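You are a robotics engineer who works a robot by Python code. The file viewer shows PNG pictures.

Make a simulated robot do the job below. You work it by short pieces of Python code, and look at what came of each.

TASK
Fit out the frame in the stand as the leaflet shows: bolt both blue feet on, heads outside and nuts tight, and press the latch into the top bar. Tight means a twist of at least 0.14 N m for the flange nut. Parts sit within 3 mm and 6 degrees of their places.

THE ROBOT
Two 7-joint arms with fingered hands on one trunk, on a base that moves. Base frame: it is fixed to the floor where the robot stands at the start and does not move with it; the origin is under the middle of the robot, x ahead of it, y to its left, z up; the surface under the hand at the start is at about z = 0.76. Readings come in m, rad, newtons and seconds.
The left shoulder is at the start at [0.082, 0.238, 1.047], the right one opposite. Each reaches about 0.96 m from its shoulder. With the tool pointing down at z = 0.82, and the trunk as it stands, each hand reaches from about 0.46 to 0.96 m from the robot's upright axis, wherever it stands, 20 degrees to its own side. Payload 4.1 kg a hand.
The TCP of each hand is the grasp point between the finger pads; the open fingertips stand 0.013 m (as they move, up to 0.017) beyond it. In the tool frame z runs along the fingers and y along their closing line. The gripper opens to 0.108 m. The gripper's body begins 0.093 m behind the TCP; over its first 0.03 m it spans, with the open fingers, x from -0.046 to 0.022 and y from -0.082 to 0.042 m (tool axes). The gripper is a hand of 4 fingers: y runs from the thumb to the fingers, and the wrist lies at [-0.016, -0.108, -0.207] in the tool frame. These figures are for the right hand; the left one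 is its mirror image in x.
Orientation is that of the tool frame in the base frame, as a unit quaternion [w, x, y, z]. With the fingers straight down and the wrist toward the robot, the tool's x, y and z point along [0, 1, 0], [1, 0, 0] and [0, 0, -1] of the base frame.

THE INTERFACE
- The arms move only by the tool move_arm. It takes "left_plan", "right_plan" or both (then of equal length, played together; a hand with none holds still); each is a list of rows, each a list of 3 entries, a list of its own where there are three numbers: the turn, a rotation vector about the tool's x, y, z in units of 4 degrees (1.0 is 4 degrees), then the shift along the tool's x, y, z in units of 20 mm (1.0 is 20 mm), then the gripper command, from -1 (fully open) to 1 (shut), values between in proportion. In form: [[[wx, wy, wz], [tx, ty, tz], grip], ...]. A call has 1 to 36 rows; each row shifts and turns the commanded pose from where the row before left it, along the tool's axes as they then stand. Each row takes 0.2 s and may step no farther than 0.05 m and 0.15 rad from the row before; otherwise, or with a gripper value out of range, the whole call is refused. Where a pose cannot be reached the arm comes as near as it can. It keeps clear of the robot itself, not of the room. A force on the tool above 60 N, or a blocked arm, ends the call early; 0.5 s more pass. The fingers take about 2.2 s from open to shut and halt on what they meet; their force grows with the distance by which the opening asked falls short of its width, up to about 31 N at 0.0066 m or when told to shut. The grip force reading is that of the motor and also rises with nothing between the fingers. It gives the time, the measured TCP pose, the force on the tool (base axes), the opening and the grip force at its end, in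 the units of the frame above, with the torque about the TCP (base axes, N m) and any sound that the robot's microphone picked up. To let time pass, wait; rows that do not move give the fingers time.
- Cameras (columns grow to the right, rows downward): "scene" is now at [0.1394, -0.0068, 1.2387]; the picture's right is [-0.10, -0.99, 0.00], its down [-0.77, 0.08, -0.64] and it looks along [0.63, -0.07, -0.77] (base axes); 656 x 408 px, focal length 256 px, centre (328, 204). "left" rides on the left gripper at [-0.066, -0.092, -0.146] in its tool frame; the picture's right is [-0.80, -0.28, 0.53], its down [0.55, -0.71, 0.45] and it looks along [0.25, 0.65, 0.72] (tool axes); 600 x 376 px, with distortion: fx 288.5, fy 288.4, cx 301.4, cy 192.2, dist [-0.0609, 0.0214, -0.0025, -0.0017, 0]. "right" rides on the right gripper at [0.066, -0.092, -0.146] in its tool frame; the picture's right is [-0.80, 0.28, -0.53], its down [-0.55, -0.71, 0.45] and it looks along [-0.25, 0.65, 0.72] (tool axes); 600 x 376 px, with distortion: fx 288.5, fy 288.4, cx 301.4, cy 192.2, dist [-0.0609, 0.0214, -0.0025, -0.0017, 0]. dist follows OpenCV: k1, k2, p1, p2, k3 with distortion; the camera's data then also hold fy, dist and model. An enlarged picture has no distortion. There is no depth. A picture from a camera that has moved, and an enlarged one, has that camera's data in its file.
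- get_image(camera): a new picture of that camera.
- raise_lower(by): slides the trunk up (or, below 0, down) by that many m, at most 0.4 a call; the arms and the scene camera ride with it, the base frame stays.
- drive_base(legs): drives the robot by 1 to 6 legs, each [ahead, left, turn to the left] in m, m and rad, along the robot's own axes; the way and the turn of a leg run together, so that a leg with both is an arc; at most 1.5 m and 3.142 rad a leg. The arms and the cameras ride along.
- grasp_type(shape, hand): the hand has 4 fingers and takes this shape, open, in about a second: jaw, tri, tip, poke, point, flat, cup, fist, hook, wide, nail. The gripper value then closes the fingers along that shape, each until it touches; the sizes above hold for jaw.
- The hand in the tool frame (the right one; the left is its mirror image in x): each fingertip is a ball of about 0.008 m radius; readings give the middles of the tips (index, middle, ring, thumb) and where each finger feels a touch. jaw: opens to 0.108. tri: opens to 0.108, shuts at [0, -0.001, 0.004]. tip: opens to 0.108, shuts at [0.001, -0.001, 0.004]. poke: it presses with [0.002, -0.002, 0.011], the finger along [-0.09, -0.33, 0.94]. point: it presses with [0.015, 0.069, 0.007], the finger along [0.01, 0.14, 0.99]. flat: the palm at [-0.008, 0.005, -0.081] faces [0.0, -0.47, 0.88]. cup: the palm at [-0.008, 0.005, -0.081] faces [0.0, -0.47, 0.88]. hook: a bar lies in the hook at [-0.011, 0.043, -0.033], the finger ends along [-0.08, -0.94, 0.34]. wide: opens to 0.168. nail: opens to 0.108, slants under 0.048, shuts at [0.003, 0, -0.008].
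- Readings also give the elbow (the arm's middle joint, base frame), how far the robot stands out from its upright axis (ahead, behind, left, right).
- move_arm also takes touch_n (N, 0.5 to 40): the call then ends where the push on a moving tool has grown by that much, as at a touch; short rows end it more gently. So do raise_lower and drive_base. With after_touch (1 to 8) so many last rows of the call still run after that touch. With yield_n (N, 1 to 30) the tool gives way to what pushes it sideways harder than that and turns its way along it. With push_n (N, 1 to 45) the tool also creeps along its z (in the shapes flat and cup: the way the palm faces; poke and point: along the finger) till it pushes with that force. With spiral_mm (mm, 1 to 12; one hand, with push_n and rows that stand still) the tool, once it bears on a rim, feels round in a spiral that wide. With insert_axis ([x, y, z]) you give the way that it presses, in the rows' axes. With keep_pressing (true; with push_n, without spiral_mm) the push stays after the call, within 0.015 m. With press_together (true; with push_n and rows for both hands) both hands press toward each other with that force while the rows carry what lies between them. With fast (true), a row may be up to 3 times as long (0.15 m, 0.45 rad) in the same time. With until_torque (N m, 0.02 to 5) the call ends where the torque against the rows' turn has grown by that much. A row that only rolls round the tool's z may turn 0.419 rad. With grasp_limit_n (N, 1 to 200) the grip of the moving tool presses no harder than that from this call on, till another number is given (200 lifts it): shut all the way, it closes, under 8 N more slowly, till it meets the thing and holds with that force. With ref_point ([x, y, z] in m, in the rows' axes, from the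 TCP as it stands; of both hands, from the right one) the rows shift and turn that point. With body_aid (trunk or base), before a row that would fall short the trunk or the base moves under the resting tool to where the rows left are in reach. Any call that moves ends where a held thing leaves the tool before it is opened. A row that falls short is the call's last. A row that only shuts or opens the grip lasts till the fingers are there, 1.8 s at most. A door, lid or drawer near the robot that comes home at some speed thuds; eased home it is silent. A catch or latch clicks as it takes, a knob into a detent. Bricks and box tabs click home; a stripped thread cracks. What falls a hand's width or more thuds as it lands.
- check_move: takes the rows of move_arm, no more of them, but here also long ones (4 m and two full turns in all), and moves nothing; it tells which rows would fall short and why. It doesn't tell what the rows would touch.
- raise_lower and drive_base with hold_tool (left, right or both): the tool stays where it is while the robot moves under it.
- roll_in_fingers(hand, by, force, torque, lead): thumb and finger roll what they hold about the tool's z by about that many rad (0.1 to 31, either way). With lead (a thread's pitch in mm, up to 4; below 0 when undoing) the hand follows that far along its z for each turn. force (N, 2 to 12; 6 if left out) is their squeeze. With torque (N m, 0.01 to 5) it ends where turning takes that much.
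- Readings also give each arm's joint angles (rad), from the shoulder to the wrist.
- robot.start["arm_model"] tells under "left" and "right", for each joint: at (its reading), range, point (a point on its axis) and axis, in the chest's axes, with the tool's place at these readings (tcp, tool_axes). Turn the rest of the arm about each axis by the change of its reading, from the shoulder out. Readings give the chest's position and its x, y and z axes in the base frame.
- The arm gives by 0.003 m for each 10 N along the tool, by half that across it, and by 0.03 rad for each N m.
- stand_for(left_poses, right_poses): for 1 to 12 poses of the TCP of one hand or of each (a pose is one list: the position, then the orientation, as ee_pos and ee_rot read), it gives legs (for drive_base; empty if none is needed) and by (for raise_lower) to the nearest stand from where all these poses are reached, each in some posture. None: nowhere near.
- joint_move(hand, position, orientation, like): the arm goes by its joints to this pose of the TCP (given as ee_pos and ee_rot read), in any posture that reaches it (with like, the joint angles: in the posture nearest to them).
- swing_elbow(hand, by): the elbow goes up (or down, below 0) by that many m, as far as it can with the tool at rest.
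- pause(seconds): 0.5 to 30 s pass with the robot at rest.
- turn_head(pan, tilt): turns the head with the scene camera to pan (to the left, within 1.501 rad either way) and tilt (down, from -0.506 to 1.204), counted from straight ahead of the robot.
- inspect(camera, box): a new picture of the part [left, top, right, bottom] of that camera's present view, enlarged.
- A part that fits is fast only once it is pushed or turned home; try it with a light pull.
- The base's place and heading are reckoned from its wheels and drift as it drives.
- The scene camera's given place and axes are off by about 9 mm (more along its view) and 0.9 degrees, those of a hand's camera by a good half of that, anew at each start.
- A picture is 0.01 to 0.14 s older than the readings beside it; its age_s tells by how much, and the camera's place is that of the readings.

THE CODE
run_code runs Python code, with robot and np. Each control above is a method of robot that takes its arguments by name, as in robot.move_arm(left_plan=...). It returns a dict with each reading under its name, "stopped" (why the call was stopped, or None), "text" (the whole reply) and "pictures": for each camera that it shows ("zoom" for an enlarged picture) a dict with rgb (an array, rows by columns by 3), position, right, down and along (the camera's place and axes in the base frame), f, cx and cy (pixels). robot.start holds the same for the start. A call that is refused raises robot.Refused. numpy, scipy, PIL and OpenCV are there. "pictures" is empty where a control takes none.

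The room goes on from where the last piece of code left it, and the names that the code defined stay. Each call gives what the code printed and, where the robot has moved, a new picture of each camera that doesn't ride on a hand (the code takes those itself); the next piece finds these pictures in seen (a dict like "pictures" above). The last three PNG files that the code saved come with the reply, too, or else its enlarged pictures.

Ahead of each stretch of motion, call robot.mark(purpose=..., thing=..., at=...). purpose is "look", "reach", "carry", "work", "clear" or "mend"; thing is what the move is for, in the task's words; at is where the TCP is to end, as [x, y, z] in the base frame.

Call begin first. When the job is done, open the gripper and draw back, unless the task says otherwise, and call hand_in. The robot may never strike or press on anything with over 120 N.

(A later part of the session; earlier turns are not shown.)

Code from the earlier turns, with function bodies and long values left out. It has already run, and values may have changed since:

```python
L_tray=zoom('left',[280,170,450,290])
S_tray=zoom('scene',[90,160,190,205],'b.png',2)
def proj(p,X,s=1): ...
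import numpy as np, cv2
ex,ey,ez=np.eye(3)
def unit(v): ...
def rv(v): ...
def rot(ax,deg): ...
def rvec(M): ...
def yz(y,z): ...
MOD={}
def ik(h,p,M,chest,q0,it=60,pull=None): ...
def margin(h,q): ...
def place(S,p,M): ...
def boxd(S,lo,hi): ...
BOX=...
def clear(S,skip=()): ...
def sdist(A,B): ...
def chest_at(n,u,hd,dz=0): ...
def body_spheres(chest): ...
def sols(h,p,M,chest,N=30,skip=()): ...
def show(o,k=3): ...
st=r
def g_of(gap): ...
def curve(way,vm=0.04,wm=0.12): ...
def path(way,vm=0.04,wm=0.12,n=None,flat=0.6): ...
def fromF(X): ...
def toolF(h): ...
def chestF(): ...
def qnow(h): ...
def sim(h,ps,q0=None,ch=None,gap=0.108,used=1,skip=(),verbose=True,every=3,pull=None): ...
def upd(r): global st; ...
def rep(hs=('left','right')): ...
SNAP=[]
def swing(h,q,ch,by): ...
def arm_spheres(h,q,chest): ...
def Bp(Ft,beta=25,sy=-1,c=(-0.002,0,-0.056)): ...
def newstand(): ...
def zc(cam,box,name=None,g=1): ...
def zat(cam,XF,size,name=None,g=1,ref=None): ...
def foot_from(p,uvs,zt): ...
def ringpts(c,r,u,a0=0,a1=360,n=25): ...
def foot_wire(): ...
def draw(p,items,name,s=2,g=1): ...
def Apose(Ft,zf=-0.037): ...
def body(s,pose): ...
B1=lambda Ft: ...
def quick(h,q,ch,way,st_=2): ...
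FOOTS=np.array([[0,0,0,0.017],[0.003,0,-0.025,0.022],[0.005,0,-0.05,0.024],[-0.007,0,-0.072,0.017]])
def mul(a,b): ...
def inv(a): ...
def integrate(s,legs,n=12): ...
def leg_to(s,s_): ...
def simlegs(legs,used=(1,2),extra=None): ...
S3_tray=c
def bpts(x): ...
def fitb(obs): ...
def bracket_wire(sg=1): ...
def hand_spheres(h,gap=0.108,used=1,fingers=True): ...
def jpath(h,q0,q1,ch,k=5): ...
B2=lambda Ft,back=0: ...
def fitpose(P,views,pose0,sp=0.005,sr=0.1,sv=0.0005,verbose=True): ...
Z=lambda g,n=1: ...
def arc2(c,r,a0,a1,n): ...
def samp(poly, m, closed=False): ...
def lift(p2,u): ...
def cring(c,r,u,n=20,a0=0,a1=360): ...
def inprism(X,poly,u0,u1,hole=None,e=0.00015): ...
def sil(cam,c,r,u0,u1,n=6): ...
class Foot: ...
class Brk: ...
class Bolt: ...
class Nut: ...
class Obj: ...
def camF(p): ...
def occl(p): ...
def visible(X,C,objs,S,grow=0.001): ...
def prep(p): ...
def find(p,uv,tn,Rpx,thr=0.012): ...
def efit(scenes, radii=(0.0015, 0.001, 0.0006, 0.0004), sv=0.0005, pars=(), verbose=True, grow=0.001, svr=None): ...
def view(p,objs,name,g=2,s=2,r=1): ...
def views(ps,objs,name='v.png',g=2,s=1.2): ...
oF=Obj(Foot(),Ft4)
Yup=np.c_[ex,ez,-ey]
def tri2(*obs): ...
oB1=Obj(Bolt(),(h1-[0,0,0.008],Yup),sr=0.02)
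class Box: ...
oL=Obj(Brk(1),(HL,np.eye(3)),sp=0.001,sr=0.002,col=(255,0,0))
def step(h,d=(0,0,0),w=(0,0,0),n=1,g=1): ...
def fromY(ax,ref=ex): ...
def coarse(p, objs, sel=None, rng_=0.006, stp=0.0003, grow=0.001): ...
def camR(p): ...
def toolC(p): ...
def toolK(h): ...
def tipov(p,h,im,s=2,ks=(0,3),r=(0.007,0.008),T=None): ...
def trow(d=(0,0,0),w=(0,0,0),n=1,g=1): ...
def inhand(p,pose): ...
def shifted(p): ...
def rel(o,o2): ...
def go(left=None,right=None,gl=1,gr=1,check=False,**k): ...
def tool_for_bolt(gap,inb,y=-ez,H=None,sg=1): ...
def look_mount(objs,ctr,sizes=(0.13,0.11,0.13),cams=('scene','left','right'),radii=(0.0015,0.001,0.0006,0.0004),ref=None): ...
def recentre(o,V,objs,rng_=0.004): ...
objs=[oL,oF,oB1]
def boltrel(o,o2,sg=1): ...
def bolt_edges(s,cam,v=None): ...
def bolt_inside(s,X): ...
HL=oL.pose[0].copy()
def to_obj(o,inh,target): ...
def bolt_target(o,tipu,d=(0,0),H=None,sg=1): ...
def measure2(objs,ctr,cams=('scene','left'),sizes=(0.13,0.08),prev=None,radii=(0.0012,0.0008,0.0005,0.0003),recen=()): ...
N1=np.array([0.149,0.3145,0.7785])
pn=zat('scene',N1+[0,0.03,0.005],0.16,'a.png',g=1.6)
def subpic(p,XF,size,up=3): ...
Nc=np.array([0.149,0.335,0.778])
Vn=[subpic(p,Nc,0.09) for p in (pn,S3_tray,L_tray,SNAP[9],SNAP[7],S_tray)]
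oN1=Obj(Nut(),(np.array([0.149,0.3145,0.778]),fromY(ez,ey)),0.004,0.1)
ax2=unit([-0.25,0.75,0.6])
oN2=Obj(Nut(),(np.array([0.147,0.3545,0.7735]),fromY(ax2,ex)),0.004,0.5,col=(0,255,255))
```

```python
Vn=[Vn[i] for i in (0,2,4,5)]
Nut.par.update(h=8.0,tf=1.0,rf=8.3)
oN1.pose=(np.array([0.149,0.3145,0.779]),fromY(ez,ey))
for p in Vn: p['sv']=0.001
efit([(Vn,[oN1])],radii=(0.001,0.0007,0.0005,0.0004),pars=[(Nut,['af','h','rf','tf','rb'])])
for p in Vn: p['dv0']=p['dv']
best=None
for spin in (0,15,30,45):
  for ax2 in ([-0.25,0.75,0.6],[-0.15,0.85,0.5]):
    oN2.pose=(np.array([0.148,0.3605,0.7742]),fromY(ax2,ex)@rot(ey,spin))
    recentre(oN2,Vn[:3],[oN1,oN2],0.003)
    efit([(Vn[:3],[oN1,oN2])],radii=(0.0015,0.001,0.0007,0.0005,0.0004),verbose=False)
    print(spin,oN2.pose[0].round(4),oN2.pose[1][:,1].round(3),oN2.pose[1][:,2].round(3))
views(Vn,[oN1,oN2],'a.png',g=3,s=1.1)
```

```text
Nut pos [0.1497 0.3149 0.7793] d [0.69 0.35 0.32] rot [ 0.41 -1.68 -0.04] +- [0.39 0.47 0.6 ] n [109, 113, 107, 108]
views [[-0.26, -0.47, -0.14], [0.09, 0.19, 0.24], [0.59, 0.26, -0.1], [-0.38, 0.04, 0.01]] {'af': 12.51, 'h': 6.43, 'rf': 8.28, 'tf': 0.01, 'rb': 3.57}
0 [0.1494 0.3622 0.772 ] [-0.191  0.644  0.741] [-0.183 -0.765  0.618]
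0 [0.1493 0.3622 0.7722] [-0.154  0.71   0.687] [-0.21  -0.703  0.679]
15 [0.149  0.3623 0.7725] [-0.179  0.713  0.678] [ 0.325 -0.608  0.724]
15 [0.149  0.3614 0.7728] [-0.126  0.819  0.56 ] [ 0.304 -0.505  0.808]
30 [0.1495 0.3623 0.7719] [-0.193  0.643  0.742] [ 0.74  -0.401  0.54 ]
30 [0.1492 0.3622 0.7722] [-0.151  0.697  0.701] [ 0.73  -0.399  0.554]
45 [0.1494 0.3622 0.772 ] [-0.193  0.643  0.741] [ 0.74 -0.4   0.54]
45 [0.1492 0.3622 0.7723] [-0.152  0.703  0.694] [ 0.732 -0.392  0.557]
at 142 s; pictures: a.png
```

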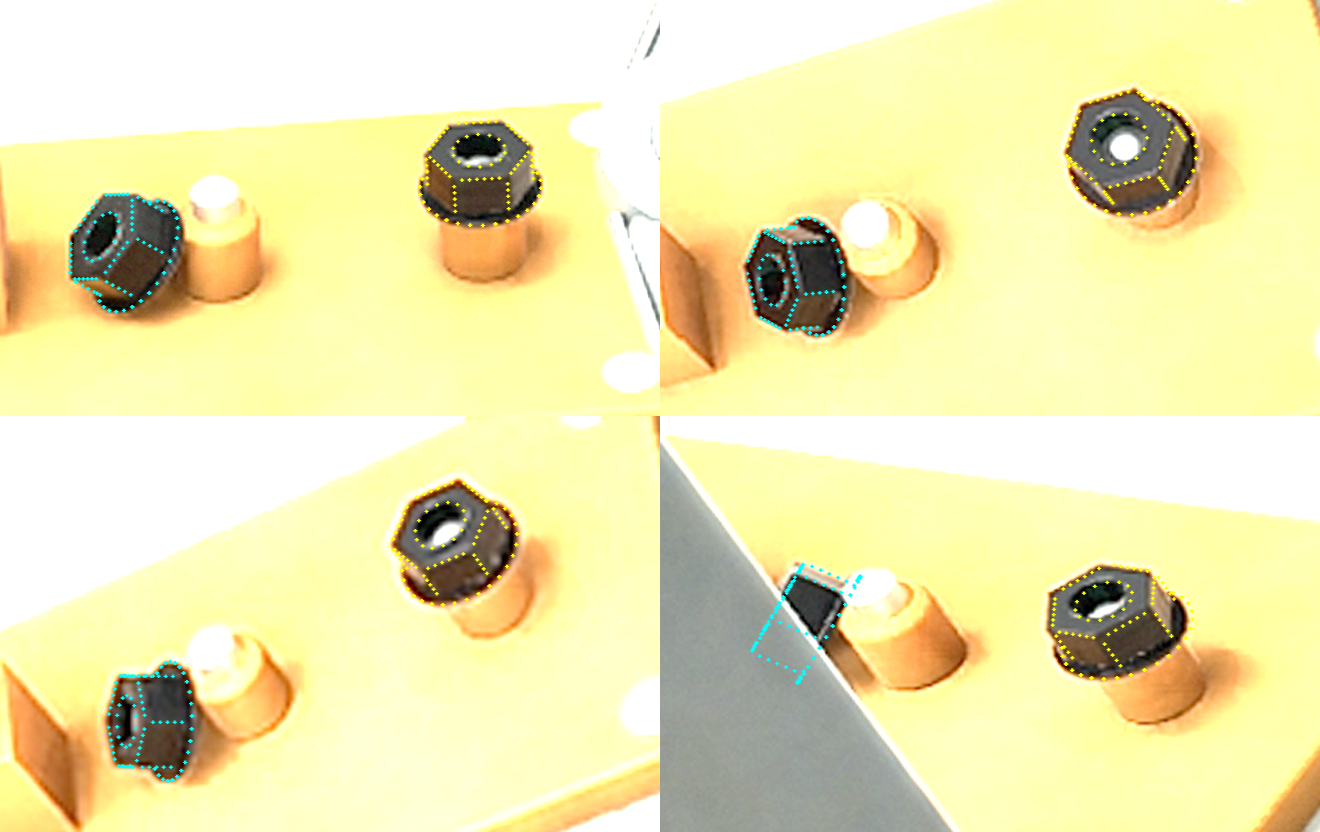

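```python
Nut.par.update(af=12.7,h=7.4,rf=8.35,tf=1.0,rb=3.5)
oN1.pose=(np.array([0.1497,0.3149,0.7785]),oN1.pose[1])
efit([(Vn,[oN1])],radii=(0.0007,0.0005,0.0004),pars=[(Nut,['af','h','rf'])])
print(BOX.keys(), FOOTS if np.size(FOOTS)<40 else np.shape(FOOTS)); print(BOX)
PC=np.array([0,-0.0007,0.0033])
def nut_pick(psi,th,N=None,hc=0.0064):
    y=np.array([np.cos(np.radians(psi)),np.sin(np.radians(psi)),0]); hd=np.cross(ez,y)
    M=yz(y,-ez*np.cos(np.radians(th))+hd*np.sin(np.radians(th))); N=oN1.pose[0] if N is None else N
    return N+[0,0,hc]-M@PC,M
def nut_mount(th,phi,d=0.007,H=None,sg=1,hc=0.0064):
    H=HL if H is None else H
    M=rot(ey,-phi)@yz(-ez,sg*ey*np.cos(np.radians(th))+ex*np.sin(np.radians(th)))
    return H-sg*ey*(0.0113+d+hc)-M@PC,M
BOX['footL']=([-0.017,0.239,0.912],[0.024,0.275,1.008])
ch=chestF()
for th in (0,30,45):
    T=nut_mount(th,12); print('mount',th,T[1][:,1].round(2),T[1][:,2].round(2)); show(sols('right',*T,ch),2)
for th in (0,30,45):
    for psi in (0,-60,-75,-105,-120):
        T=nut_pick(psi,th); print('pick',th,psi,clear(place(hand_spheres('right',0.022),*T),skip=('table','tray'))); show(sols('right',*T,ch,N=16),1)
```

```text
Nut pos [0.1494 0.3148 0.7793] d [-0.31 -0.14  0.81] rot [ 0.08  1.21 -0.42] +- [0.39 0.47 0.53] n [105, 114, 107, 107]
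views [[-0.23, -0.41, -0.21], [0.18, 0.24, 0.27], [0.25, 0.11, 0.06], [-0.22, 0.06, -0.08]] {'af': 12.53, 'h': 6.69, 'rf': 8.22}
dict_keys(['legL', 'legR', 'bar', 'brL', 'brR', 'clL', 'clR', 'table', 'wall']) [[ 0.     0.     0.     0.017]
 [ 0.003  0.    -0.025  0.022]
 [ 0.005  0.    -0.05   0.024]
 [-0.007  0.    -0.072  0.017]]
{'legL': ([0.012, 0.223, 0], [0.048, 0.241, 1.21]), 'legR': ([0.012, -0.241, 0], [0.048, -0.223, 1.21]), 'bar': ([0.012, -0.237, 1.193], [0.048, 0.237, 1.218]), 'brL': ([-0.011, 0.223, 0.986], [0.04, 0.262, 1.032]), 'brR': ([-0.011, -0.262, 0.986], [0.04, -0.223, 1.032]), 'clL': ([-0.03, 0.19, 0.0], [0.07, 0.265, 0.745]), 'clR': ([-0.03, -0.265, 0.0], [0.07, -0.19, 0.745]), 'table': ([0.05, -1.6, 0], [0.68, 0.57, 0.7585]), 'wall': ([0.66, -3, 0], [2, 3, 3])}
mount 0 [ 0.21  0.   -0.98] [0. 1. 0.]
   [ 1.1   1.11 -0.73  1.79  2.05 -1.08  2.27] m 0.72 (0.064, 'bar') body 0.36 elbow [-0.32 -0.17  1.03]
   [ 0.94  0.86 -0.45  1.39 -1.27  1.38 -1.15] m 0.62 (0.061, 'bar') body 0.34 elbow [-0.29 -0.12  0.94]
mount 30 [ 0.21  0.   -0.98] [0.49 0.87 0.1 ]
   [ 0.74  0.85 -0.27  1.79 -1.72  1.14 -0.46] m 0.72 (0.121, 'bar') body 0.33 elbow [-0.34 -0.14  0.89]
   [ 0.72  0.76 -0.17  1.79 -1.78  1.24 -0.48] m 0.72 (0.122, 'bar') body 0.31 elbow [-0.33 -0.12  0.87]
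mount 45 [ 0.21  0.   -0.98] [0.69 0.71 0.15]
   [ 0.74  0.87 -0.29  1.96 -2.02  1.11 -0.02] m 0.55 (0.124, 'brL') body 0.33 elbow [-0.34 -0.14  0.9 ]
   [ 0.88  1.08 -0.57  1.97 -1.95  0.87  0.12] m 0.55 (0.124, 'brL') body 0.36 elbow [-0.34 -0.18  0.97]
pick 0 0 (0.016, 'footL')
   [ 1.1   0.23 -0.71  1.19  0.42 -1.41  0.84] m 0.59 (-0.015, 'footL') body 0.26 elbow [-0.22  0.11  0.9 ]
pick 0 -60 (0.077, 'legL')
   [ 1.4  -0.18 -0.29  0.33 -0.18 -1.6   1.59] m 0.22 (0.06, 'footL') body 0.20 elbow [-0.23  0.28  0.98]
pick 0 -75 (0.069, 'legL')
   none
pick 0 -105 (0.066, 'legL')
   none
pick 0 -120 (0.071, 'legL')
   none
pick 30 0 (-0.012, 'legL')
   [ 1.85 -0.31  2.52  1.36  2.35  0.99  2.15] m 0.05 (-0.018, 'legL') body 0.15 elbow [-0.25  0.33  1.07]
pick 30 -60 (0.011, 'footL')
   [ 0.91 -0.23 -0.14  1.12 -0.57 -1.47  1.64] m 0.17 (0.014, 'footL') body 0.14 elbow [-0.3   0.25  0.82]
pick 30 -75 (0.032, 'legL')
   [ 1.01 -0.16 -0.35  0.97 -0.46 -1.65  2.01] m 0.25 (0.045, 'footL') body 0.17 elbow [-0.27  0.24  0.85]
pick 30 -105 (0.053, 'legL')
   [ 1.49 -0.13 -0.07  0.26  2.64  1.71 -0.75] m 0.22 (0.031, 'footL') body 0.20 elbow [-0.22  0.27  1.02]
pick 30 -120 (0.069, 'clL')
   none
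pick 45 0 (-0.015, 'legL')
   [ 0.87  0.27 -0.09  1.   -2.22  1.02 -2.79] m 0.21 (0.004, 'legL') body 0.24 elbow [-0.26  0.06  0.83]
pick 45 -60 (0.003, 'footL')
   [ 0.79  0.01 -0.51  1.33 -0.37 -1.4   2.01] m 0.41 (0.003, 'footL') body 0.18 elbow [-0.3   0.16  0.79]
pick 45 -75 (0.021, 'legL')
   [ 0.83 -0.2  -0.32  1.12 -0.69 -1.45  2.12] m 0.21 (0.039, 'footL') body 0.14 elbow [-0.31  0.23  0.8 ]
pick 45 -105 (0.053, 'legL')
   [ 1.51  0.03 -1.28  0.51 -2.59  1.72 -0.31] m 0.27 (0.026, 'footL') body 0.23 elbow [-0.21  0.24  1.01]
pick 45 -120 (0.062, 'clL')
   none
at 142 s; pictures: none, as the robot has not moved
```

```python
print(MOD['right']['rng'].T.round(2)); print('flat normal az',np.degrees(np.arctan2(oN1.pose[1][1,2],oN1.pose[1][0,2])))
Nut.par.update(af=12.6,h=7.5,rf=8.25,tf=0.9); oN1.pose=(np.array([0.1495,0.3148,0.7785]),oN1.pose[1])
TR0=toolK('right'); TL0=toolK('left')
TR1=(TR0[0]-0.075*TR0[1][:,2]+[-0.02,0,0.01],TR0[1]); TL1=(TL0[0]+[-0.01,0.09,0.02],TL0[1])
q1=sim('right',path([TR0,TR1]),gap=0.04,used=2,every=99,skip=('footL',)); qL1=sim('left',path([TL0,TL1]),gap=0.0,every=99)
TH=35; Tp=nut_pick(-74,TH); Tpre=mul(Tp,([0,0,-0.035],np.eye(3)))
qp,e=ik('right',*Tpre,ch,np.array([0.9,-0.16,-0.35,1.1,-0.55,-1.55,2.05])); print(qp.round(2),e)
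for T in jpath('right',q1,qp,ch,9): print(T[0].round(3),T[1][:,1].round(2),T[1][:,2].round(2),clear(place(hand_spheres('right',0.05),*T)))
```

```text
[[-1.15 -0.4  -2.57  0.03 -2.86 -2.01 -3.  ]
 [ 2.97  2.57  2.57  2.51  2.86  2.01  3.  ]]
flat normal az -2.2719115451258625
0 [-0.034  0.252  0.925] [ 0.25  0.43 -0.6   2.    0.55  0.3  -2.12] e0.000 m0.52 (0.107, 'clL') (0.036, 'legL') b0.20 [-0.47 -0.03  0.7 ]
2 [-0.083  0.254  0.895] [ 0.13  0.45 -0.65  2.06  0.5   0.35 -2.16] e0.000 m0.45 (0.143, 'clL') (0.085, 'legL') b0.19 [-0.52 -0.03  0.7 ]
right rows 3 min margin 0.45 arm (0.107, 'clL') hand (0.036, 'legL') err 0.0000
0 [-0.008  0.311  1.005] [ 1.63  0.98 -1.37  1.77  2.32 -0.72  2.47] e0.000 m0.53 (0.17, 'footL') (0.025, 'footL') b0.32 [-0.25  0.78  1.15]
2 [-0.015  0.372  1.018] [ 1.59  1.11 -1.32  1.8   2.39 -0.81  2.39] e0.000 m0.47 (0.232, 'footL') (0.086, 'footL') b0.34 [-0.28  0.82  1.15]
left rows 3 min margin 0.47 arm (0.17, 'footL') hand (0.025, 'footL') err 0.0000
[ 0.92 -0.16 -0.33  1.18 -0.55 -1.68  1.96] 2.0198853629725542e-05
[-0.083  0.254  0.895] [0.01 1.   0.03] [ 0.7  -0.03  0.71] (0.057, 'footL')
[-0.017  0.29   0.857] [-0.14  0.98  0.12] [0.91 0.08 0.41] (0.019, 'legL')
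[0.039 0.31  0.816] [-0.09  0.95  0.3 ] [1.   0.09 0.01] (0.019, 'legL')
[0.08  0.316 0.783] [0.15 0.87 0.47] [ 0.92  0.04 -0.38] (-0.0, 'table')
[0.107 0.316 0.762] [0.51 0.66 0.55] [ 0.73  0.01 -0.68] (-0.025, 'table')
[0.124 0.316 0.757] [0.82 0.28 0.5 ] [ 0.51  0.05 -0.86] (-0.029, 'table')
[0.134 0.317 0.766] [ 0.91 -0.21  0.35] [ 0.39  0.14 -0.91] (-0.016, 'table')
[0.137 0.315 0.786] [ 0.71 -0.68  0.17] [ 0.41  0.21 -0.89] (0.0, 'footL')
[0.129 0.308 0.816] [ 0.28 -0.96 -0.  ] [ 0.55  0.16 -0.82] (0.006, 'footL')
at 142 s; pictures: none, as the robot has not moved
```

```python
HS=hand_spheres('right',0.024)
for th in (25,30,35,40):
    for psi in (-74,-80,-104):
        T=nut_pick(psi,th); S=place(HS,*T); d=boxd(S,*BOX['footL']); d2=boxd(S,*BOX['legL'])
        q,e=ik('right',*T,ch,np.array([0.9,-0.16,-0.35,1.1,-0.55,-1.55,2.05]),it=100)
        print(th,psi,'foot %.3f (%d) leg %.3f (%d)'%(d.min(),d.argmin(),d2.min(),d2.argmin()),q.round(2),'e%.4f'%e,clear(arm_spheres('right',q,ch)))
for s in ((-0.60,0.44,0),(-0.58,0.40,0),(-0.6,0.42,10),(-0.62,0.5,0)):
    c2=chest_at(*s); print('stand',s)
    for psi in (-122,-108):
        print(' pick',psi); show(sols('right',*nut_pick(psi,35),c2,N=14),2)
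    print(' mount'); show(sols('right',*nut_mount(35,14),c2,N=12),2)
    q,e=ik('left',*TL0,c2,qnow('left')); print(' left',q.round(2),round(e,4),round(margin('left',q),2))
```

```text
25 -74 foot 0.040 (2) leg 0.038 (6) [ 1.06 -0.17 -0.3   0.89 -0.45 -1.67  1.94] e0.0000 (0.049, 'footL')
25 -80 foot 0.046 (1) leg 0.037 (6) [ 1.11 -0.2  -0.28  0.79 -0.47 -1.7   2.05] e0.0000 (0.06, 'footL')
25 -104 foot 0.065 (0) leg 0.053 (6) [ 1.62 -0.12 -2.    0.37  1.55 -1.61  2.75] e0.0018 (0.077, 'footL')
30 -74 foot 0.033 (2) leg 0.033 (6) [ 1.   -0.17 -0.32  0.98 -0.49 -1.63  1.98] e0.0001 (0.043, 'footL')
30 -80 foot 0.040 (1) leg 0.033 (6) [ 1.04 -0.19 -0.3   0.88 -0.52 -1.67  2.08] e0.0000 (0.056, 'footL')
30 -104 foot 0.063 (0) leg 0.052 (6) [ 1.44 -0.23 -0.79  0.2   0.19 -1.68  2.65] e0.0002 (0.095, 'footL')
35 -74 foot 0.028 (2) leg 0.028 (6) [ 0.94 -0.16 -0.34  1.05 -0.53 -1.58  2.03] e0.0000 (0.039, 'footL')
35 -80 foot 0.037 (1) leg 0.029 (6) [ 0.98 -0.19 -0.33  0.96 -0.57 -1.63  2.13] e0.0001 (0.052, 'footL')
35 -104 foot 0.063 (0) leg 0.052 (6) [ 1.33 -0.28 -0.2   0.32 -0.54 -1.68  2.61] e0.0001 (0.093, 'table')
40 -74 foot 0.026 (2) leg 0.024 (6) [ 0.88 -0.16 -0.37  1.1  -0.58 -1.53  2.08] e0.0000 (0.037, 'footL')
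40 -80 foot 0.036 (1) leg 0.026 (6) [ 0.93 -0.18 -0.36  1.01 -0.61 -1.58  2.18] e0.0000 (0.051, 'footL')
40 -104 foot 0.063 (0) leg 0.051 (6) [ 1.24 -0.29 -0.24  0.44 -0.61 -1.7   2.64] e0.0001 (0.082, 'table')
stand (-0.6, 0.44, 0)
 pick -122
   [ 1.09 -0.32  0.16  0.73 -1.02 -1.93  2.53] m 0.08 (0.087, 'table') body 0.14 elbow [-0.22  0.38  0.88]
   [ 1.09 -0.31  0.13  0.74 -1.   -1.94  2.53] m 0.07 (0.087, 'table') body 0.14 elbow [-0.22  0.37  0.88]
 pick -108
   [ 1.77  0.32 -2.04  0.99 -1.66  1.55 -0.07] m 0.45 (0.025, 'brL') body 0.24 elbow [-0.13  0.25  1.12]
   [ 0.89 -0.27  0.13  1.39  2.01  1.89 -1.28] m 0.11 (0.08, 'footL') body 0.13 elbow [-0.24  0.35  0.82]
 mount
   [ 0.56  1.39 -0.43  1.99 -1.37  0.66 -0.51] m 0.52 (0.124, 'brL') body 0.36 elbow [-0.39 -0.16  1.01]
   [ 0.59  1.42 -0.48  1.99 -1.35  0.62 -0.53] m 0.52 (0.124, 'brL') body 0.36 elbow [-0.39 -0.16  1.02]
 left [ 1.83  0.78 -1.56  1.89  2.16 -0.42  2.79] 0.0 0.21
stand (-0.58, 0.4, 0)
 pick -122
   [ 1.81  0.11 -2.27  0.72 -1.3   1.64 -0.02] m 0.30 (0.035, 'brL') body 0.21 elbow [-0.12  0.28  1.11]
   [ 1.79  0.13 -2.21  0.72 -1.35  1.66 -0.02] m 0.35 (0.03, 'brL') body 0.21 elbow [-0.12  0.27  1.1 ]
 pick -108
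   [ 1.83  0.24 -2.11  0.99 -1.56  1.55 -0.02] m 0.46 (0.021, 'legL') body 0.22 elbow [-0.12  0.24  1.13]
   [ 1.79  0.26 -2.03  0.99 -1.64  1.6  -0.02] m 0.41 (0.014, 'legL') body 0.23 elbow [-0.11  0.23  1.12]
 mount
   [ 0.52  1.14 -0.19  2.09 -1.67  0.94 -0.29] m 0.42 (0.124, 'brL') body 0.35 elbow [-0.34 -0.17  0.93]
   [ 0.77  1.47 -0.68  2.1  -1.5   0.54 -0.28] m 0.41 (0.124, 'brL') body 0.36 elbow [-0.36 -0.2   1.05]
 left [ 1.82  0.89 -1.58  2.01  2.15 -0.4   2.79] 0.0 0.21
stand (-0.6, 0.42, 10)
 pick -122
   [ 1.77  0.46 -2.12  1.39  1.7  -1.65 -2.64] m 0.36 (0.035, 'brL') body 0.26 elbow [-0.09  0.26  1.14]
   [ 1.87  0.38 -2.3   1.38  1.86 -1.5  -2.68] m 0.26 (0.059, 'legL') body 0.23 elbow [-0.11  0.29  1.16]
 pick -108
   [ 1.87  0.5  -2.26  1.6   1.6  -1.45 -2.68] m 0.30 (0.044, 'legL') body 0.24 elbow [-0.1   0.25  1.17]
   [ 0.81 -0.26  0.28  1.58  1.87  1.86 -1.39] m 0.14 (0.086, 'footL') body 0.13 elbow [-0.24  0.37  0.8 ]
 mount
   [ 0.14  1.18  0.21  2.09 -1.58  0.99 -0.4 ] m 0.42 (0.124, 'brL') body 0.34 elbow [-0.36 -0.14  0.91]
   [ 0.16  1.1   0.26  2.09 -1.62  1.09 -0.41] m 0.42 (0.124, 'brL') body 0.33 elbow [-0.35 -0.13  0.88]
 left [ 1.78  0.59 -1.43  1.73  2.22 -0.56  2.66] 0.0 0.34
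stand (-0.62, 0.5, 0)
 pick -122
   [ 1.78  0.26 -2.34  0.74 -1.33  1.53 -0.13] m 0.23 (0.065, 'brL') body 0.23 elbow [-0.15  0.32  1.11]
   [ 1.7   0.37 -2.02  1.21  1.53 -1.67 -2.84] m 0.17 (0.045, 'footL') body 0.26 elbow [-0.15  0.28  1.1 ]
 pick -108
   [ 1.73  0.44 -2.    1.01 -1.76  1.53 -0.13] m 0.48 (0.031, 'brL') body 0.26 elbow [-0.15  0.26  1.12]
   [ 0.92 -0.19  0.    1.03 -0.91 -1.81  2.21] m 0.20 (0.088, 'table') body 0.15 elbow [-0.25  0.38  0.82]
 mount
   [ 0.4   1.02  0.07  1.83 -1.52  1.15 -0.67] m 0.68 (0.124, 'brL') body 0.33 elbow [-0.4  -0.06  0.88]
   [ 0.39  1.15 -0.05  1.83 -1.42  1.01 -0.69] m 0.68 (0.124, 'brL') body 0.34 elbow [-0.41 -0.08  0.91]
 left [ 1.83  0.62 -1.54  1.72  2.16 -0.45  2.8 ] 0.0 0.2
at 142 s; pictures: none, as the robot has not moved
```

```python
BOX['tray']=([0.11,0.28,0.75],[0.185,0.53,0.767]); BOX['bolt2']=([0.138,0.378,0.76],[0.158,0.43,0.809]); BOX['nut2']=([0.14,0.345,0.76],[0.158,0.37,0.784]); BOX['latch']=([0.135,0.44,0.76],[0.165,0.5,0.8])
TH=35; Tp=nut_pick(-76,TH); Tpre=(Tp[0]+[-0.016,0.004,0.03],Tp[1])
qp,e=ik('right',*Tpre,ch,np.array([0.9,-0.16,-0.35,1.1,-0.55,-1.55,2.05]))
J=jpath('right',q1,qp,ch,9)
wayR=[TR1,(np.array([-0.075,0.33,0.875]),J[2][1]),(np.array([-0.03,0.375,0.845]),J[4][1]),(np.array([0.05,0.37,0.83]),J[6][1]),(np.array([0.105,0.335,0.825]),J[8][1]@rot(ez,-6)),Tpre]
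psR=path(wayR,vm=0.04,wm=0.135)
qq=sim('right',psR,q0=q1,gap=0.05,every=3)
def trace(h,ps,q0,gap=0.05,used=1,ch=None):
    ch=ch or chestF(); q=q0; out=[]
    for T in ps:
        q,e=ik(h,*T,ch,q,it=20); out.append(np.vstack([arm_spheres(h,q,ch),place(hand_spheres(h,gap,used),*T)]))
    return out,q
SR,_=trace('right',psR+path([Tpre,Tp]),q1)
for P in ([-0.03,0.48,1.12],[-0.02,0.36,1.14],[-0.02,0.42,1.12],[-0.01,0.52,1.05],[-0.02,0.34,1.12]):
    TLp=(np.array(P),TL0[1]); SL,qL=trace('left',path([TL0,TLp]),qnow('left'),0.108)
    print(P,qL.round(2),'%.3f'%min(sdist(SL[-1],S) for S in SR))
```

```text
0 [-0.083  0.255  0.895] [ 0.12  0.44 -0.65  2.07  0.51  0.33 -2.16] e0.000 m0.44 (0.144, 'clL') (0.058, 'footL') b0.19 [-0.52 -0.03  0.69]
3 [-0.083  0.273  0.891] [ 0.08  0.36 -0.61  2.15  0.56  0.13 -2.11] e0.000 m0.36 (0.159, 'clL') (0.057, 'footL') b0.16 [-0.54 -0.    0.68]
6 [-0.08   0.301  0.885] [ 0.04  0.17 -0.51  2.26  0.58 -0.27 -1.98] e0.000 m0.26 (0.178, 'clL') (0.057, 'footL') b0.11 [-0.55  0.06  0.66]
9 [-0.075  0.33   0.875] [ 0.04 -0.08 -0.42  2.31  0.48 -0.7  -1.71] e0.000 m0.20 (0.176, 'footL') (0.065, 'footL') b0.03 [-0.55  0.16  0.66]
12 [-0.063  0.354  0.863] [ 0.08 -0.36 -0.36  2.27  0.26 -0.97 -1.44] e0.000 m0.04 (0.16, 'footL') (0.084, 'footL') b-0.03 [-0.54  0.26  0.69]
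15 [-0.042  0.372  0.85 ] [ 0.21 -0.35 -0.42  2.14 -0.08 -1.03 -0.83] e0.000 m0.05 (0.137, 'footL') (0.08, 'footL') b-0.01 [-0.5   0.26  0.7 ]
18 [-0.019  0.375  0.842] [ 0.36 -0.35 -0.4   2.   -0.29 -1.17 -0.31] e0.000 m0.06 (0.111, 'footL') (0.072, 'footL') b0.02 [-0.45  0.26  0.72]
21 [0.012 0.373 0.835] [ 0.51 -0.34 -0.33  1.84 -0.41 -1.29  0.13] e0.000 m0.06 (0.08, 'footL') (0.052, 'footL') b0.05 [-0.41  0.27  0.74]
24 [0.042 0.371 0.831] [ 0.62 -0.38 -0.24  1.67 -0.55 -1.34  0.52] e0.000 m0.02 (0.059, 'footL') (0.035, 'footL') b0.06 [-0.38  0.28  0.76]
27 [0.063 0.366 0.829] [ 0.67 -0.38 -0.23  1.53 -0.7  -1.38  0.96] e0.000 m0.02 (0.06, 'footL') (0.025, 'footL') b0.08 [-0.37  0.28  0.77]
30 [0.078 0.355 0.828] [ 0.73 -0.38 -0.22  1.39 -0.85 -1.46  1.41] e0.000 m0.02 (0.068, 'footL') (0.021, 'footL') b0.09 [-0.36  0.29  0.79]
33 [0.098 0.34  0.826] [ 0.83 -0.38 -0.14  1.24 -0.89 -1.54  1.71] e0.000 m0.02 (0.064, 'footL') (0.015, 'footL') b0.10 [-0.34  0.29  0.81]
36 [0.127 0.321 0.819] [ 0.94 -0.35 -0.05  1.09 -0.86 -1.55  1.86] e0.000 m0.05 (0.05, 'footL') (0.018, 'footL') b0.12 [-0.31  0.29  0.83]
37 [0.132 0.318 0.818] [ 0.95 -0.35 -0.04  1.07 -0.85 -1.55  1.88] e0.000 m0.05 (0.048, 'footL') (0.018, 'footL') b0.12 [-0.31  0.29  0.84]
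right rows 38 min margin 0.02 arm (0.048, 'footL') hand (0.015, 'footL') err 0.0001
[-0.03, 0.48, 1.12] [ 1.65  1.31 -1.2   1.7   2.55 -1.12  2.31] 0.057
[-0.02, 0.36, 1.14] [ 1.77  1.1  -1.25  1.69  2.46 -0.97  2.5 ] 0.035
[-0.02, 0.42, 1.12] [ 1.69  1.2  -1.22  1.71  2.5  -1.03  2.4 ] 0.029
[-0.01, 0.52, 1.05] [ 1.51  1.32 -1.2   1.65  2.54 -1.12  2.16] 0.036
[-0.02, 0.34, 1.12] [ 1.76  1.07 -1.27  1.72  2.43 -0.91  2.52] 0.019
at 142 s; pictures: none, as the robot has not moved
```

```python
import time
def evalway(h,way,q0,ch,gap=0.05,used=1,skip=(),extra=None,others=None,k=2.0):
    f,T=curve(way,0.04*k,0.135*k); q=q0; m=9; ca=9; chd=9; b=9; er=0; tr=0; HS=hand_spheres(h,gap,used); Bs=body_spheres(ch); co=9
    if extra is not None: HS=np.vstack([HS,extra])
    ks=[k_ for k_ in BOX if k_ not in skip and k_!='wall']; lo=np.array([BOX[k_][0] for k_ in ks],float); hi=np.array([BOX[k_][1] for k_ in ks],float)
    def cl(S):
        d=np.maximum(lo[None]-S[:,None,:3],S[:,None,:3]-hi[None]); return (np.linalg.norm(np.maximum(d,0),axis=2)+np.minimum(d.max(2),0)-S[:,3:]).min()
    C=[]
    for t in np.linspace(0,T,int(T)+2)[1:]:
        P=f(t); qn,e=ik(h,*P,ch,q,it=5); tr+=np.abs(qn-q).max(); q=qn; S=arm_spheres(h,q,ch); Hs=place(HS,*P)
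        m=min(m,margin(h,q)); er=max(er,e); ca=min(ca,cl(S)); C.append(cl(Hs)); b=min(b,sdist(S[4:],Bs))
        if others is not None: co=min(co,sdist(np.vstack([S,Hs]),others))
    return dict(q=q,m=m,ca=ca,ch=min(C),C=np.array(C),b=b,er=er,tr=tr,T=T*k,co=co)
def optway(h,way,q0,ch,cost,free=None,iters=300,sp=0.015,sr=0.12,tmax=40,**kw):
    free=free or list(range(1,len(way)-1)); best=list(way); rb=evalway(h,best,q0,ch,**kw); cb=cost(rb); rs=np.random.RandomState(1); t0=time.time()
    for i in range(iters):
        if time.time()-t0>tmax: break
        w=list(best); sc=rs.choice([0.3,1,2])
        for j in rs.choice(free,rs.randint(1,min(2,len(free))+1),replace=False): w[j]=(w[j][0]+rs.randn(3)*sp*sc,rv(rs.randn(3)*sr*sc)@w[j][1])
        r=evalway(h,w,q0,ch,**kw); c=cost(r)
        if c<cb: best,rb,cb=w,r,c
    print('iters',i,'cost %.2f'%cb,{k:(np.round(v,3).tolist()) for k,v in rb.items() if k!='C'}); return best
hinge=lambda x:max(0,x)
cost=lambda r:r['T']*0.05+r['tr']*0.2+10*hinge(0.18-r['m'])+60*hinge(0.035-r['ca'])+30*np.maximum(0,np.minimum(0.04,0.018+0.006*np.arange(len(r['C']))[::-1])-r['C']).max()*3+30*hinge(0.10-r['b'])+300*r['er']
Tpre=(Tp[0]+[-0.006,0.006,0.028],Tp[1]); print(clear(place(hand_spheres('right',0.024),*Tpre)))
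w0=[TR1,(np.array([-0.04,0.335,0.865]),J[2][1]),(np.array([0.02,0.375,0.84]),J[4][1]),(np.array([0.085,0.36,0.835]),J[6][1]),Tpre]
wayR=optway('right',w0,q1,ch,cost,iters=1500,gap=0.04,tmax=50)
for w in wayR: print(w[0].round(3),w[1][:,1].round(2),w[1][:,2].round(2))
```

```text
(0.021, 'nut2')
iters 567 cost 2.65 {'q': [0.976, -0.201, -0.29, 1.053, -0.586, -1.643, 2.009], 'm': 0.18, 'ca': 0.05, 'ch': 0.02, 'b': 0.151, 'er': 0.0, 'tr': 4.294, 'T': 34.768, 'co': 9}
[-0.083  0.254  0.895] [0.01 1.   0.03] [ 0.7  -0.03  0.71]
[-0.051  0.281  0.815] [-0.47  0.87 -0.12] [ 0.88  0.47 -0.07]
[-0.004  0.411  0.944] [0.82 0.44 0.37] [ 0.38  0.06 -0.92]
[0.058 0.446 0.9  ] [ 0.88 -0.27  0.39] [ 0.43  0.11 -0.9 ]
[0.142 0.32  0.816] [ 0.24 -0.97 -0.  ] [ 0.56  0.14 -0.82]
at 142 s; pictures: none, as the robot has not moved
```

```python
_ev=evalway
def evalway(h,way,q0,ch,**kw):
    r=_ev(h,way,q0,ch,**kw); r['L']=sum(np.linalg.norm(b[0]-a[0]) for a,b in zip(way,way[1:])); return r
cost=lambda r:r['L']*6+r['T']*0.05+r['tr']*0.2+10*hinge(0.15-r['m'])+60*hinge(0.035-r['ca'])+30*np.maximum(0,np.minimum(0.036,0.016+0.005*np.arange(len(r['C']))[::-1])-r['C']).max()*3+30*hinge(0.09-r['b'])+300*r['er']
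TR1=(TR0[0]-0.05*TR0[1][:,2]+[-0.02,0,0.025],TR0[1]); q1=sim('right',path([TR0,TR1]),gap=0.04,used=2,every=99,skip=('footL',)); print(clear(place(hand_spheres('right',0.108,2),*TR1)))
w0=[TR1,(np.array([-0.05,0.35,0.89]),wayR[1][1]@rv(0.5*rvec(wayR[1][1].T@wayR[2][1]))),(np.array([0.06,0.39,0.86]),wayR[3][1]),Tpre]
wayR2=optway('right',w0,q1,ch,cost,iters=2500,gap=0.04,tmax=55,sp=0.01,sr=0.1)
for w in wayR2: print(w[0].round(3),w[1][:,1].round(2),w[1][:,2].round(2))
psR=path(wayR2,vm=0.045,wm=0.145,flat=0.75); qq=sim('right',psR,q0=q1,gap=0.04,every=3)
```

```text
0 [-0.038  0.252  0.933] [ 0.24  0.42 -0.59  2.03  0.54  0.26 -2.12] e0.000 m0.49 (0.115, 'clL') (0.04, 'legL') b0.20 [-0.47 -0.02  0.7 ]
1 [-0.066  0.253  0.928] [ 0.17  0.42 -0.6   2.09  0.52  0.25 -2.14] e0.000 m0.42 (0.137, 'clL') (0.068, 'legL') b0.19 [-0.5  -0.03  0.7 ]
right rows 2 min margin 0.42 arm (0.115, 'clL') hand (0.04, 'legL') err 0.0000
(0.048, 'footL')
iters 660 cost 4.94 {'q': [0.973, -0.23, -0.238, 1.044, -0.638, -1.621, 1.985], 'm': 0.167, 'ca': 0.039, 'ch': 0.02, 'b': 0.151, 'er': 0.0, 'tr': 4.531, 'T': 36.211, 'co': 9, 'L': 0.356}
[-0.066  0.253  0.928] [0.01 1.   0.03] [ 0.7  -0.03  0.71]
[-0.052  0.341  0.853] [-0.09  0.89  0.45] [ 0.64  0.4  -0.66]
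[0.073 0.381 0.871] [ 0.99 -0.15 -0.01] [-0.03 -0.17 -0.99]
[0.142 0.32  0.816] [ 0.24 -0.97 -0.  ] [ 0.56  0.14 -0.82]
0 [-0.066  0.254  0.927] [ 0.17  0.41 -0.59  2.1   0.53  0.23 -2.14] e0.000 m0.41 (0.139, 'clL') (0.038, 'footL') b0.19 [-0.5  -0.02  0.69]
3 [-0.065  0.268  0.912] [ 0.13  0.36 -0.54  2.19  0.59 -0.01 -2.05] e0.000 m0.32 (0.155, 'clL') (0.036, 'footL') b0.17 [-0.52 -0.    0.68]
6 [-0.064  0.291  0.889] [ 0.14  0.3  -0.45  2.29  0.68 -0.43 -1.78] e0.000 m0.22 (0.163, 'footL') (0.037, 'footL') b0.16 [-0.51  0.01  0.68]
9 [-0.06   0.312  0.87 ] [ 0.25  0.33 -0.38  2.3   0.83 -0.75 -1.45] e0.000 m0.22 (0.137, 'footL') (0.052, 'footL') b0.17 [-0.46  0.01  0.7 ]
12 [-0.056  0.329  0.857] [ 0.38  0.33 -0.33  2.24  0.96 -0.98 -1.14] e0.000 m0.27 (0.104, 'footL') (0.051, 'footL') b0.19 [-0.42  0.01  0.72]
15 [-0.051  0.343  0.853] [ 0.48  0.27 -0.33  2.19  0.9  -1.17 -0.8 ] e0.000 m0.32 (0.079, 'footL') (0.049, 'footL') b0.19 [-0.38  0.03  0.73]
18 [-0.035  0.355  0.856] [ 0.59  0.17 -0.37  2.13  0.63 -1.38 -0.42] e0.000 m0.39 (0.062, 'footL') (0.044, 'footL') b0.19 [-0.35  0.08  0.74]
21 [-0.007  0.366  0.861] [ 0.74  0.06 -0.43  1.96  0.33 -1.61 -0.08] e0.000 m0.40 (0.041, 'footL') (0.036, 'footL') b0.19 [-0.31  0.13  0.78]
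24 [0.026 0.374 0.867] [ 0.91 -0.04 -0.45  1.68  0.08 -1.77  0.22] e0.000 m0.24 (0.047, 'footL') (0.05, 'footL') b0.19 [-0.28  0.19  0.82]
27 [0.058 0.38  0.871] [ 1.07 -0.12 -0.42  1.36 -0.07 -1.84  0.52] e0.000 m0.17 (0.077, 'footL') (0.07, 'bolt2') b0.18 [-0.26  0.23  0.87]
30 [0.081 0.38  0.871] [ 1.16 -0.16 -0.37  1.14 -0.18 -1.85  0.84] e0.000 m0.16 (0.091, 'footL') (0.057, 'bolt2') b0.18 [-0.25  0.25  0.9 ]
33 [0.102 0.369 0.861] [ 1.13 -0.18 -0.33  1.09 -0.3  -1.8   1.17] e0.000 m0.21 (0.081, 'footL') (0.049, 'bolt2') b0.18 [-0.26  0.26  0.89]
36 [0.121 0.351 0.843] [ 1.05 -0.19 -0.31  1.1  -0.44 -1.73  1.52] e0.000 m0.21 (0.065, 'footL') (0.036, 'bolt2') b0.17 [-0.27  0.25  0.86]
39 [0.136 0.33  0.824] [ 0.99 -0.2  -0.29  1.08 -0.56 -1.66  1.86] e0.000 m0.20 (0.054, 'footL') (0.019, 'bolt2') b0.16 [-0.28  0.25  0.85]
42 [0.142 0.32  0.816] [ 0.97 -0.21 -0.27  1.05 -0.6  -1.64  2.  ] e0.000 m0.19 (0.05, 'footL') (0.02, 'nut2') b0.16 [-0.28  0.25  0.84]
right rows 43 min margin 0.16 arm (0.039, 'footL') hand (0.019, 'bolt2') err 0.0001
at 142 s; pictures: none, as the robot has not moved
```

```python
SR,_=trace('right',psR+path([Tpre,Tp]),q1)
TLp=(np.array([-0.025,0.40,1.135]),TL0[1]); wl=[TL0,(TL0[0]+[-0.003,0.035,0.012],TL0[1]),TLp]
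psL=path(wl,n=8); SL,qL=trace('left',psL,qnow('left'),0.108); print(qL.round(2),'%.3f'%min(sdist(SL[-1],S) for S in SR))
psB=[TR0,TR0]+path([TR0,(TR0[0]-0.022*TR0[1][:,2]+[-0.006,0,0.004],TR0[1]),TR1],n=6)
robot.mark(purpose='clear',thing='left foot',at=fromF(TR1[0]).tolist())
r=go(left=(TL0,psL),right=(TR0,psB),gl=list(np.linspace(0.98,0.0,8)),gr=[g_of(0.03),g_of(0.038)]+[g_of(0.04)]*3+[g_of(0.06),g_of(0.08),g_of(0.1)],check=True); rep()
if not r['stopped']:
    upd(robot.grasp_type(shape='tip',hand='right')); upd(robot.grasp_type(shape='nail',hand='left')); print(st['left_fingertips'],st['right_fingertips'])
a=zat('scene',HL+[0,0.0,-0.03],0.2,'a.png',g=1.5); b=zat('left',HL+[0,0.0,-0.03],0.2,'b.png',g=1.5); c=zat('right',HL+[0,0.0,-0.03],0.2,'c.png',g=1.5)
```

```text
[ 1.73  1.18 -1.23  1.71  2.49 -1.02  2.45] -0.044
every row is in reach
t 143.8 stopped: None []
left F [-0.0205  0.4019  1.1308] y [-0.008  0.003 -1.   ] z [ 0.02  -1.    -0.003] gap 0.0344 gf 0.1 force(F) [-0.2 -0.9 -0.1] tq [-0.02  0.02 -0.03] q [ 1.72  1.18 -1.21  1.72  2.48 -1.02  2.46] elbow [-0.3   0.83  1.2 ]
right F [-0.0617  0.2545  0.9286] y [0.006 1.    0.028] z [ 0.704 -0.024  0.71 ] gap 0.0681 gf 0.1 force(F) [-1.1 -0.9 -0.2] tq [-0.02  0.   -0.02] q [ 0.17  0.42 -0.59  2.1   0.5   0.24 -2.12] elbow [-0.5  -0.02  0.7 ]
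[[0.0002, 0.0609, 0.0028], [0.0088, -0.0037, -0.0507], [0.0264, -0.0066, -0.0599], [0.0063, -0.0611, 0.0021]] [[0.0, 0.0574, 0.0042], [-0.0092, -0.0036, -0.0509], [-0.0275, -0.0074, -0.0602], [-0.0077, -0.0614, 0.0018]]
at 146 s; pictures: scene, a.png, b.png, c.png
```

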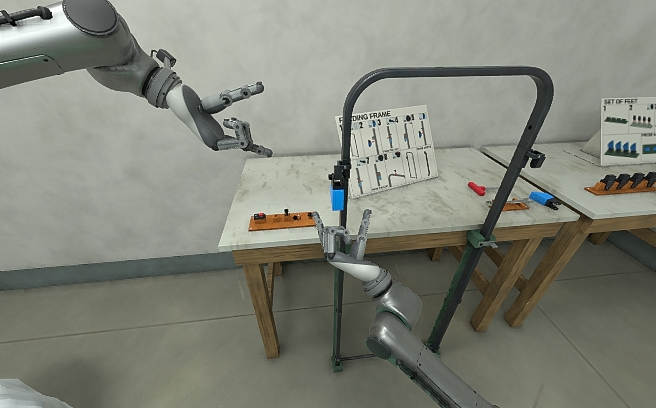

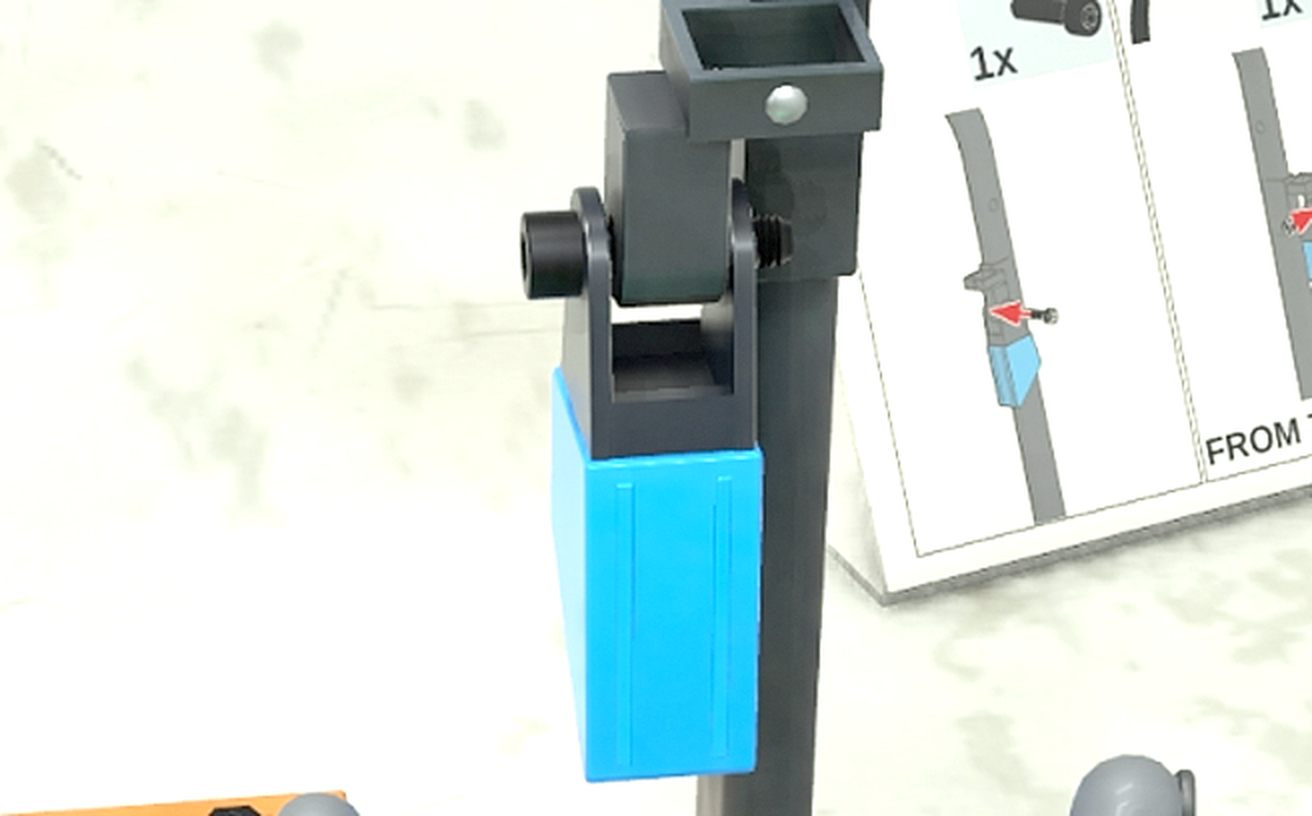

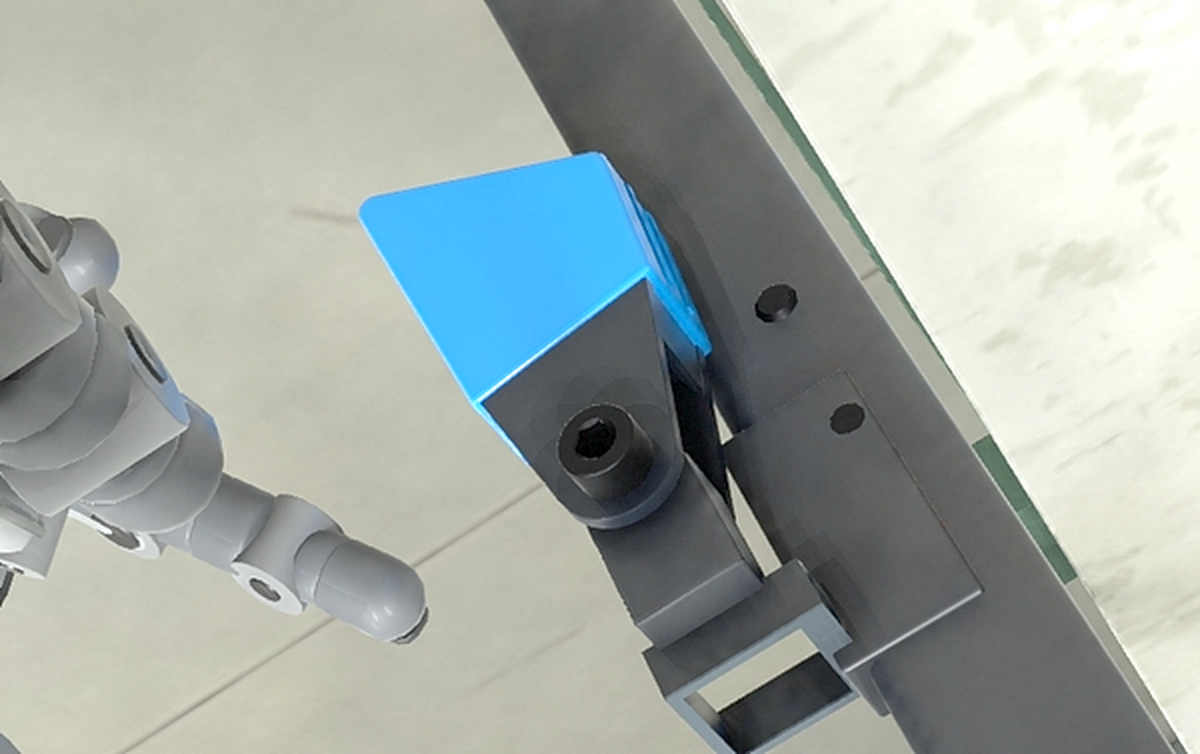

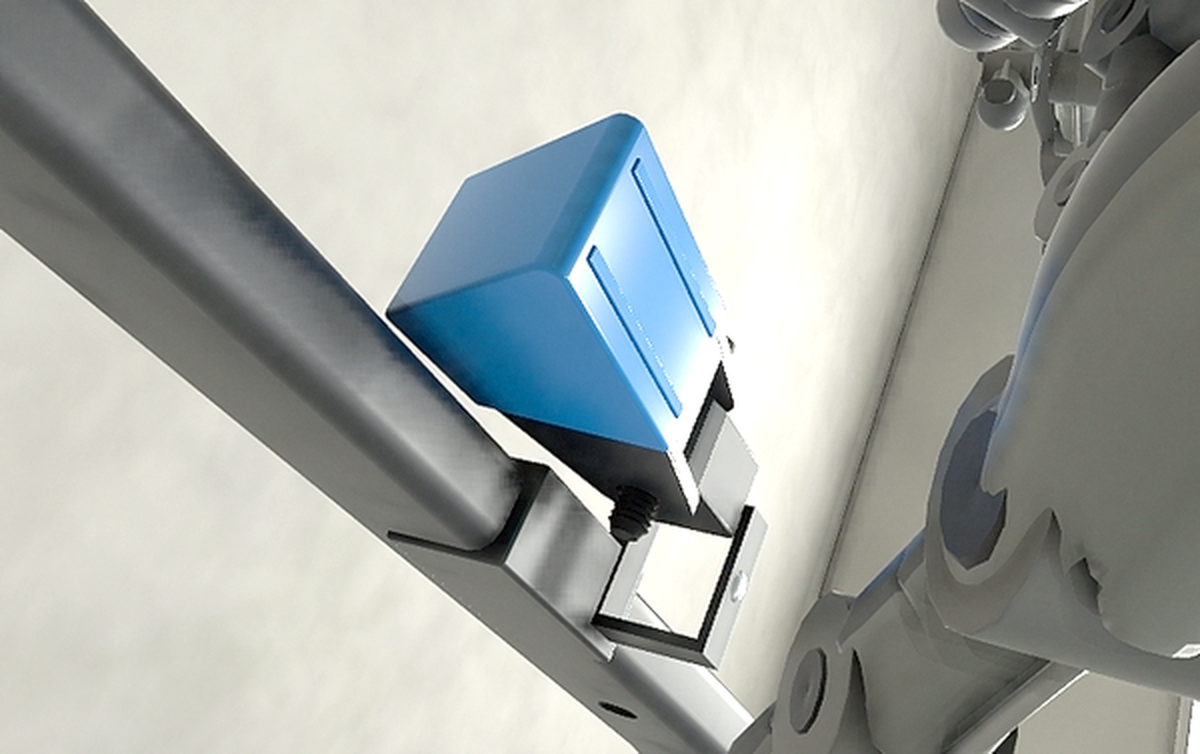

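```python
oB1.pose=(HL+[0,0.0125,-0.0002],np.eye(3)); oF.pose=(HL+[0,0.001,-0.0003],rot(ey,4))
V=[a,b,c]
for p in V:
    p['sv']=0.001 if p['cam']=='scene' else 0.002; p['dv0'],sc=coarse(p,objs,[oL],rng_=0.004)
efit([(V,objs)],grow=-0.001); views(V,objs,'a.png',g=2,s=1)
print(rel(oF,oL),boltrel(oB1,oL))
```

```text
Brk pos [-0.0011  0.2526  0.997 ] d [-0.09  0.09  0.33] rot [-0.01  0.   -0.01] +- [0.09 0.1  0.1 ] n [98, 71, 78]
Foot pos [-0.0013  0.2532  0.9946] d [-1.05 -0.48 -1.38] rot [-0.42 -1.34 -0.12] +- [0.1  0.14 0.14] n [119, 131, 130]
Bolt pos [-0.0011  0.2655  0.9955] d [-0.87  0.31 -0.54] rot [ 0.48 -0.01 -0.39] +- [0.25 1.72 0.24] n [67, 50, 34]
views [[-0.67, -0.07, 0.09], [-0.58, 0.65, 0.39], [1.57, 0.08, -0.55]] {}
(array([-0.13,  0.51, -2.39]), array([-0.68,  3.02,  0.01])) ('tip', array([ -0.1 , -18.85,  -1.63]), 'head', array([ 0.03, 12.8 , -1.5 ]), 'tilt n,z deg', array([0.24, 0.22]))
at 146 s; pictures: a.png
```

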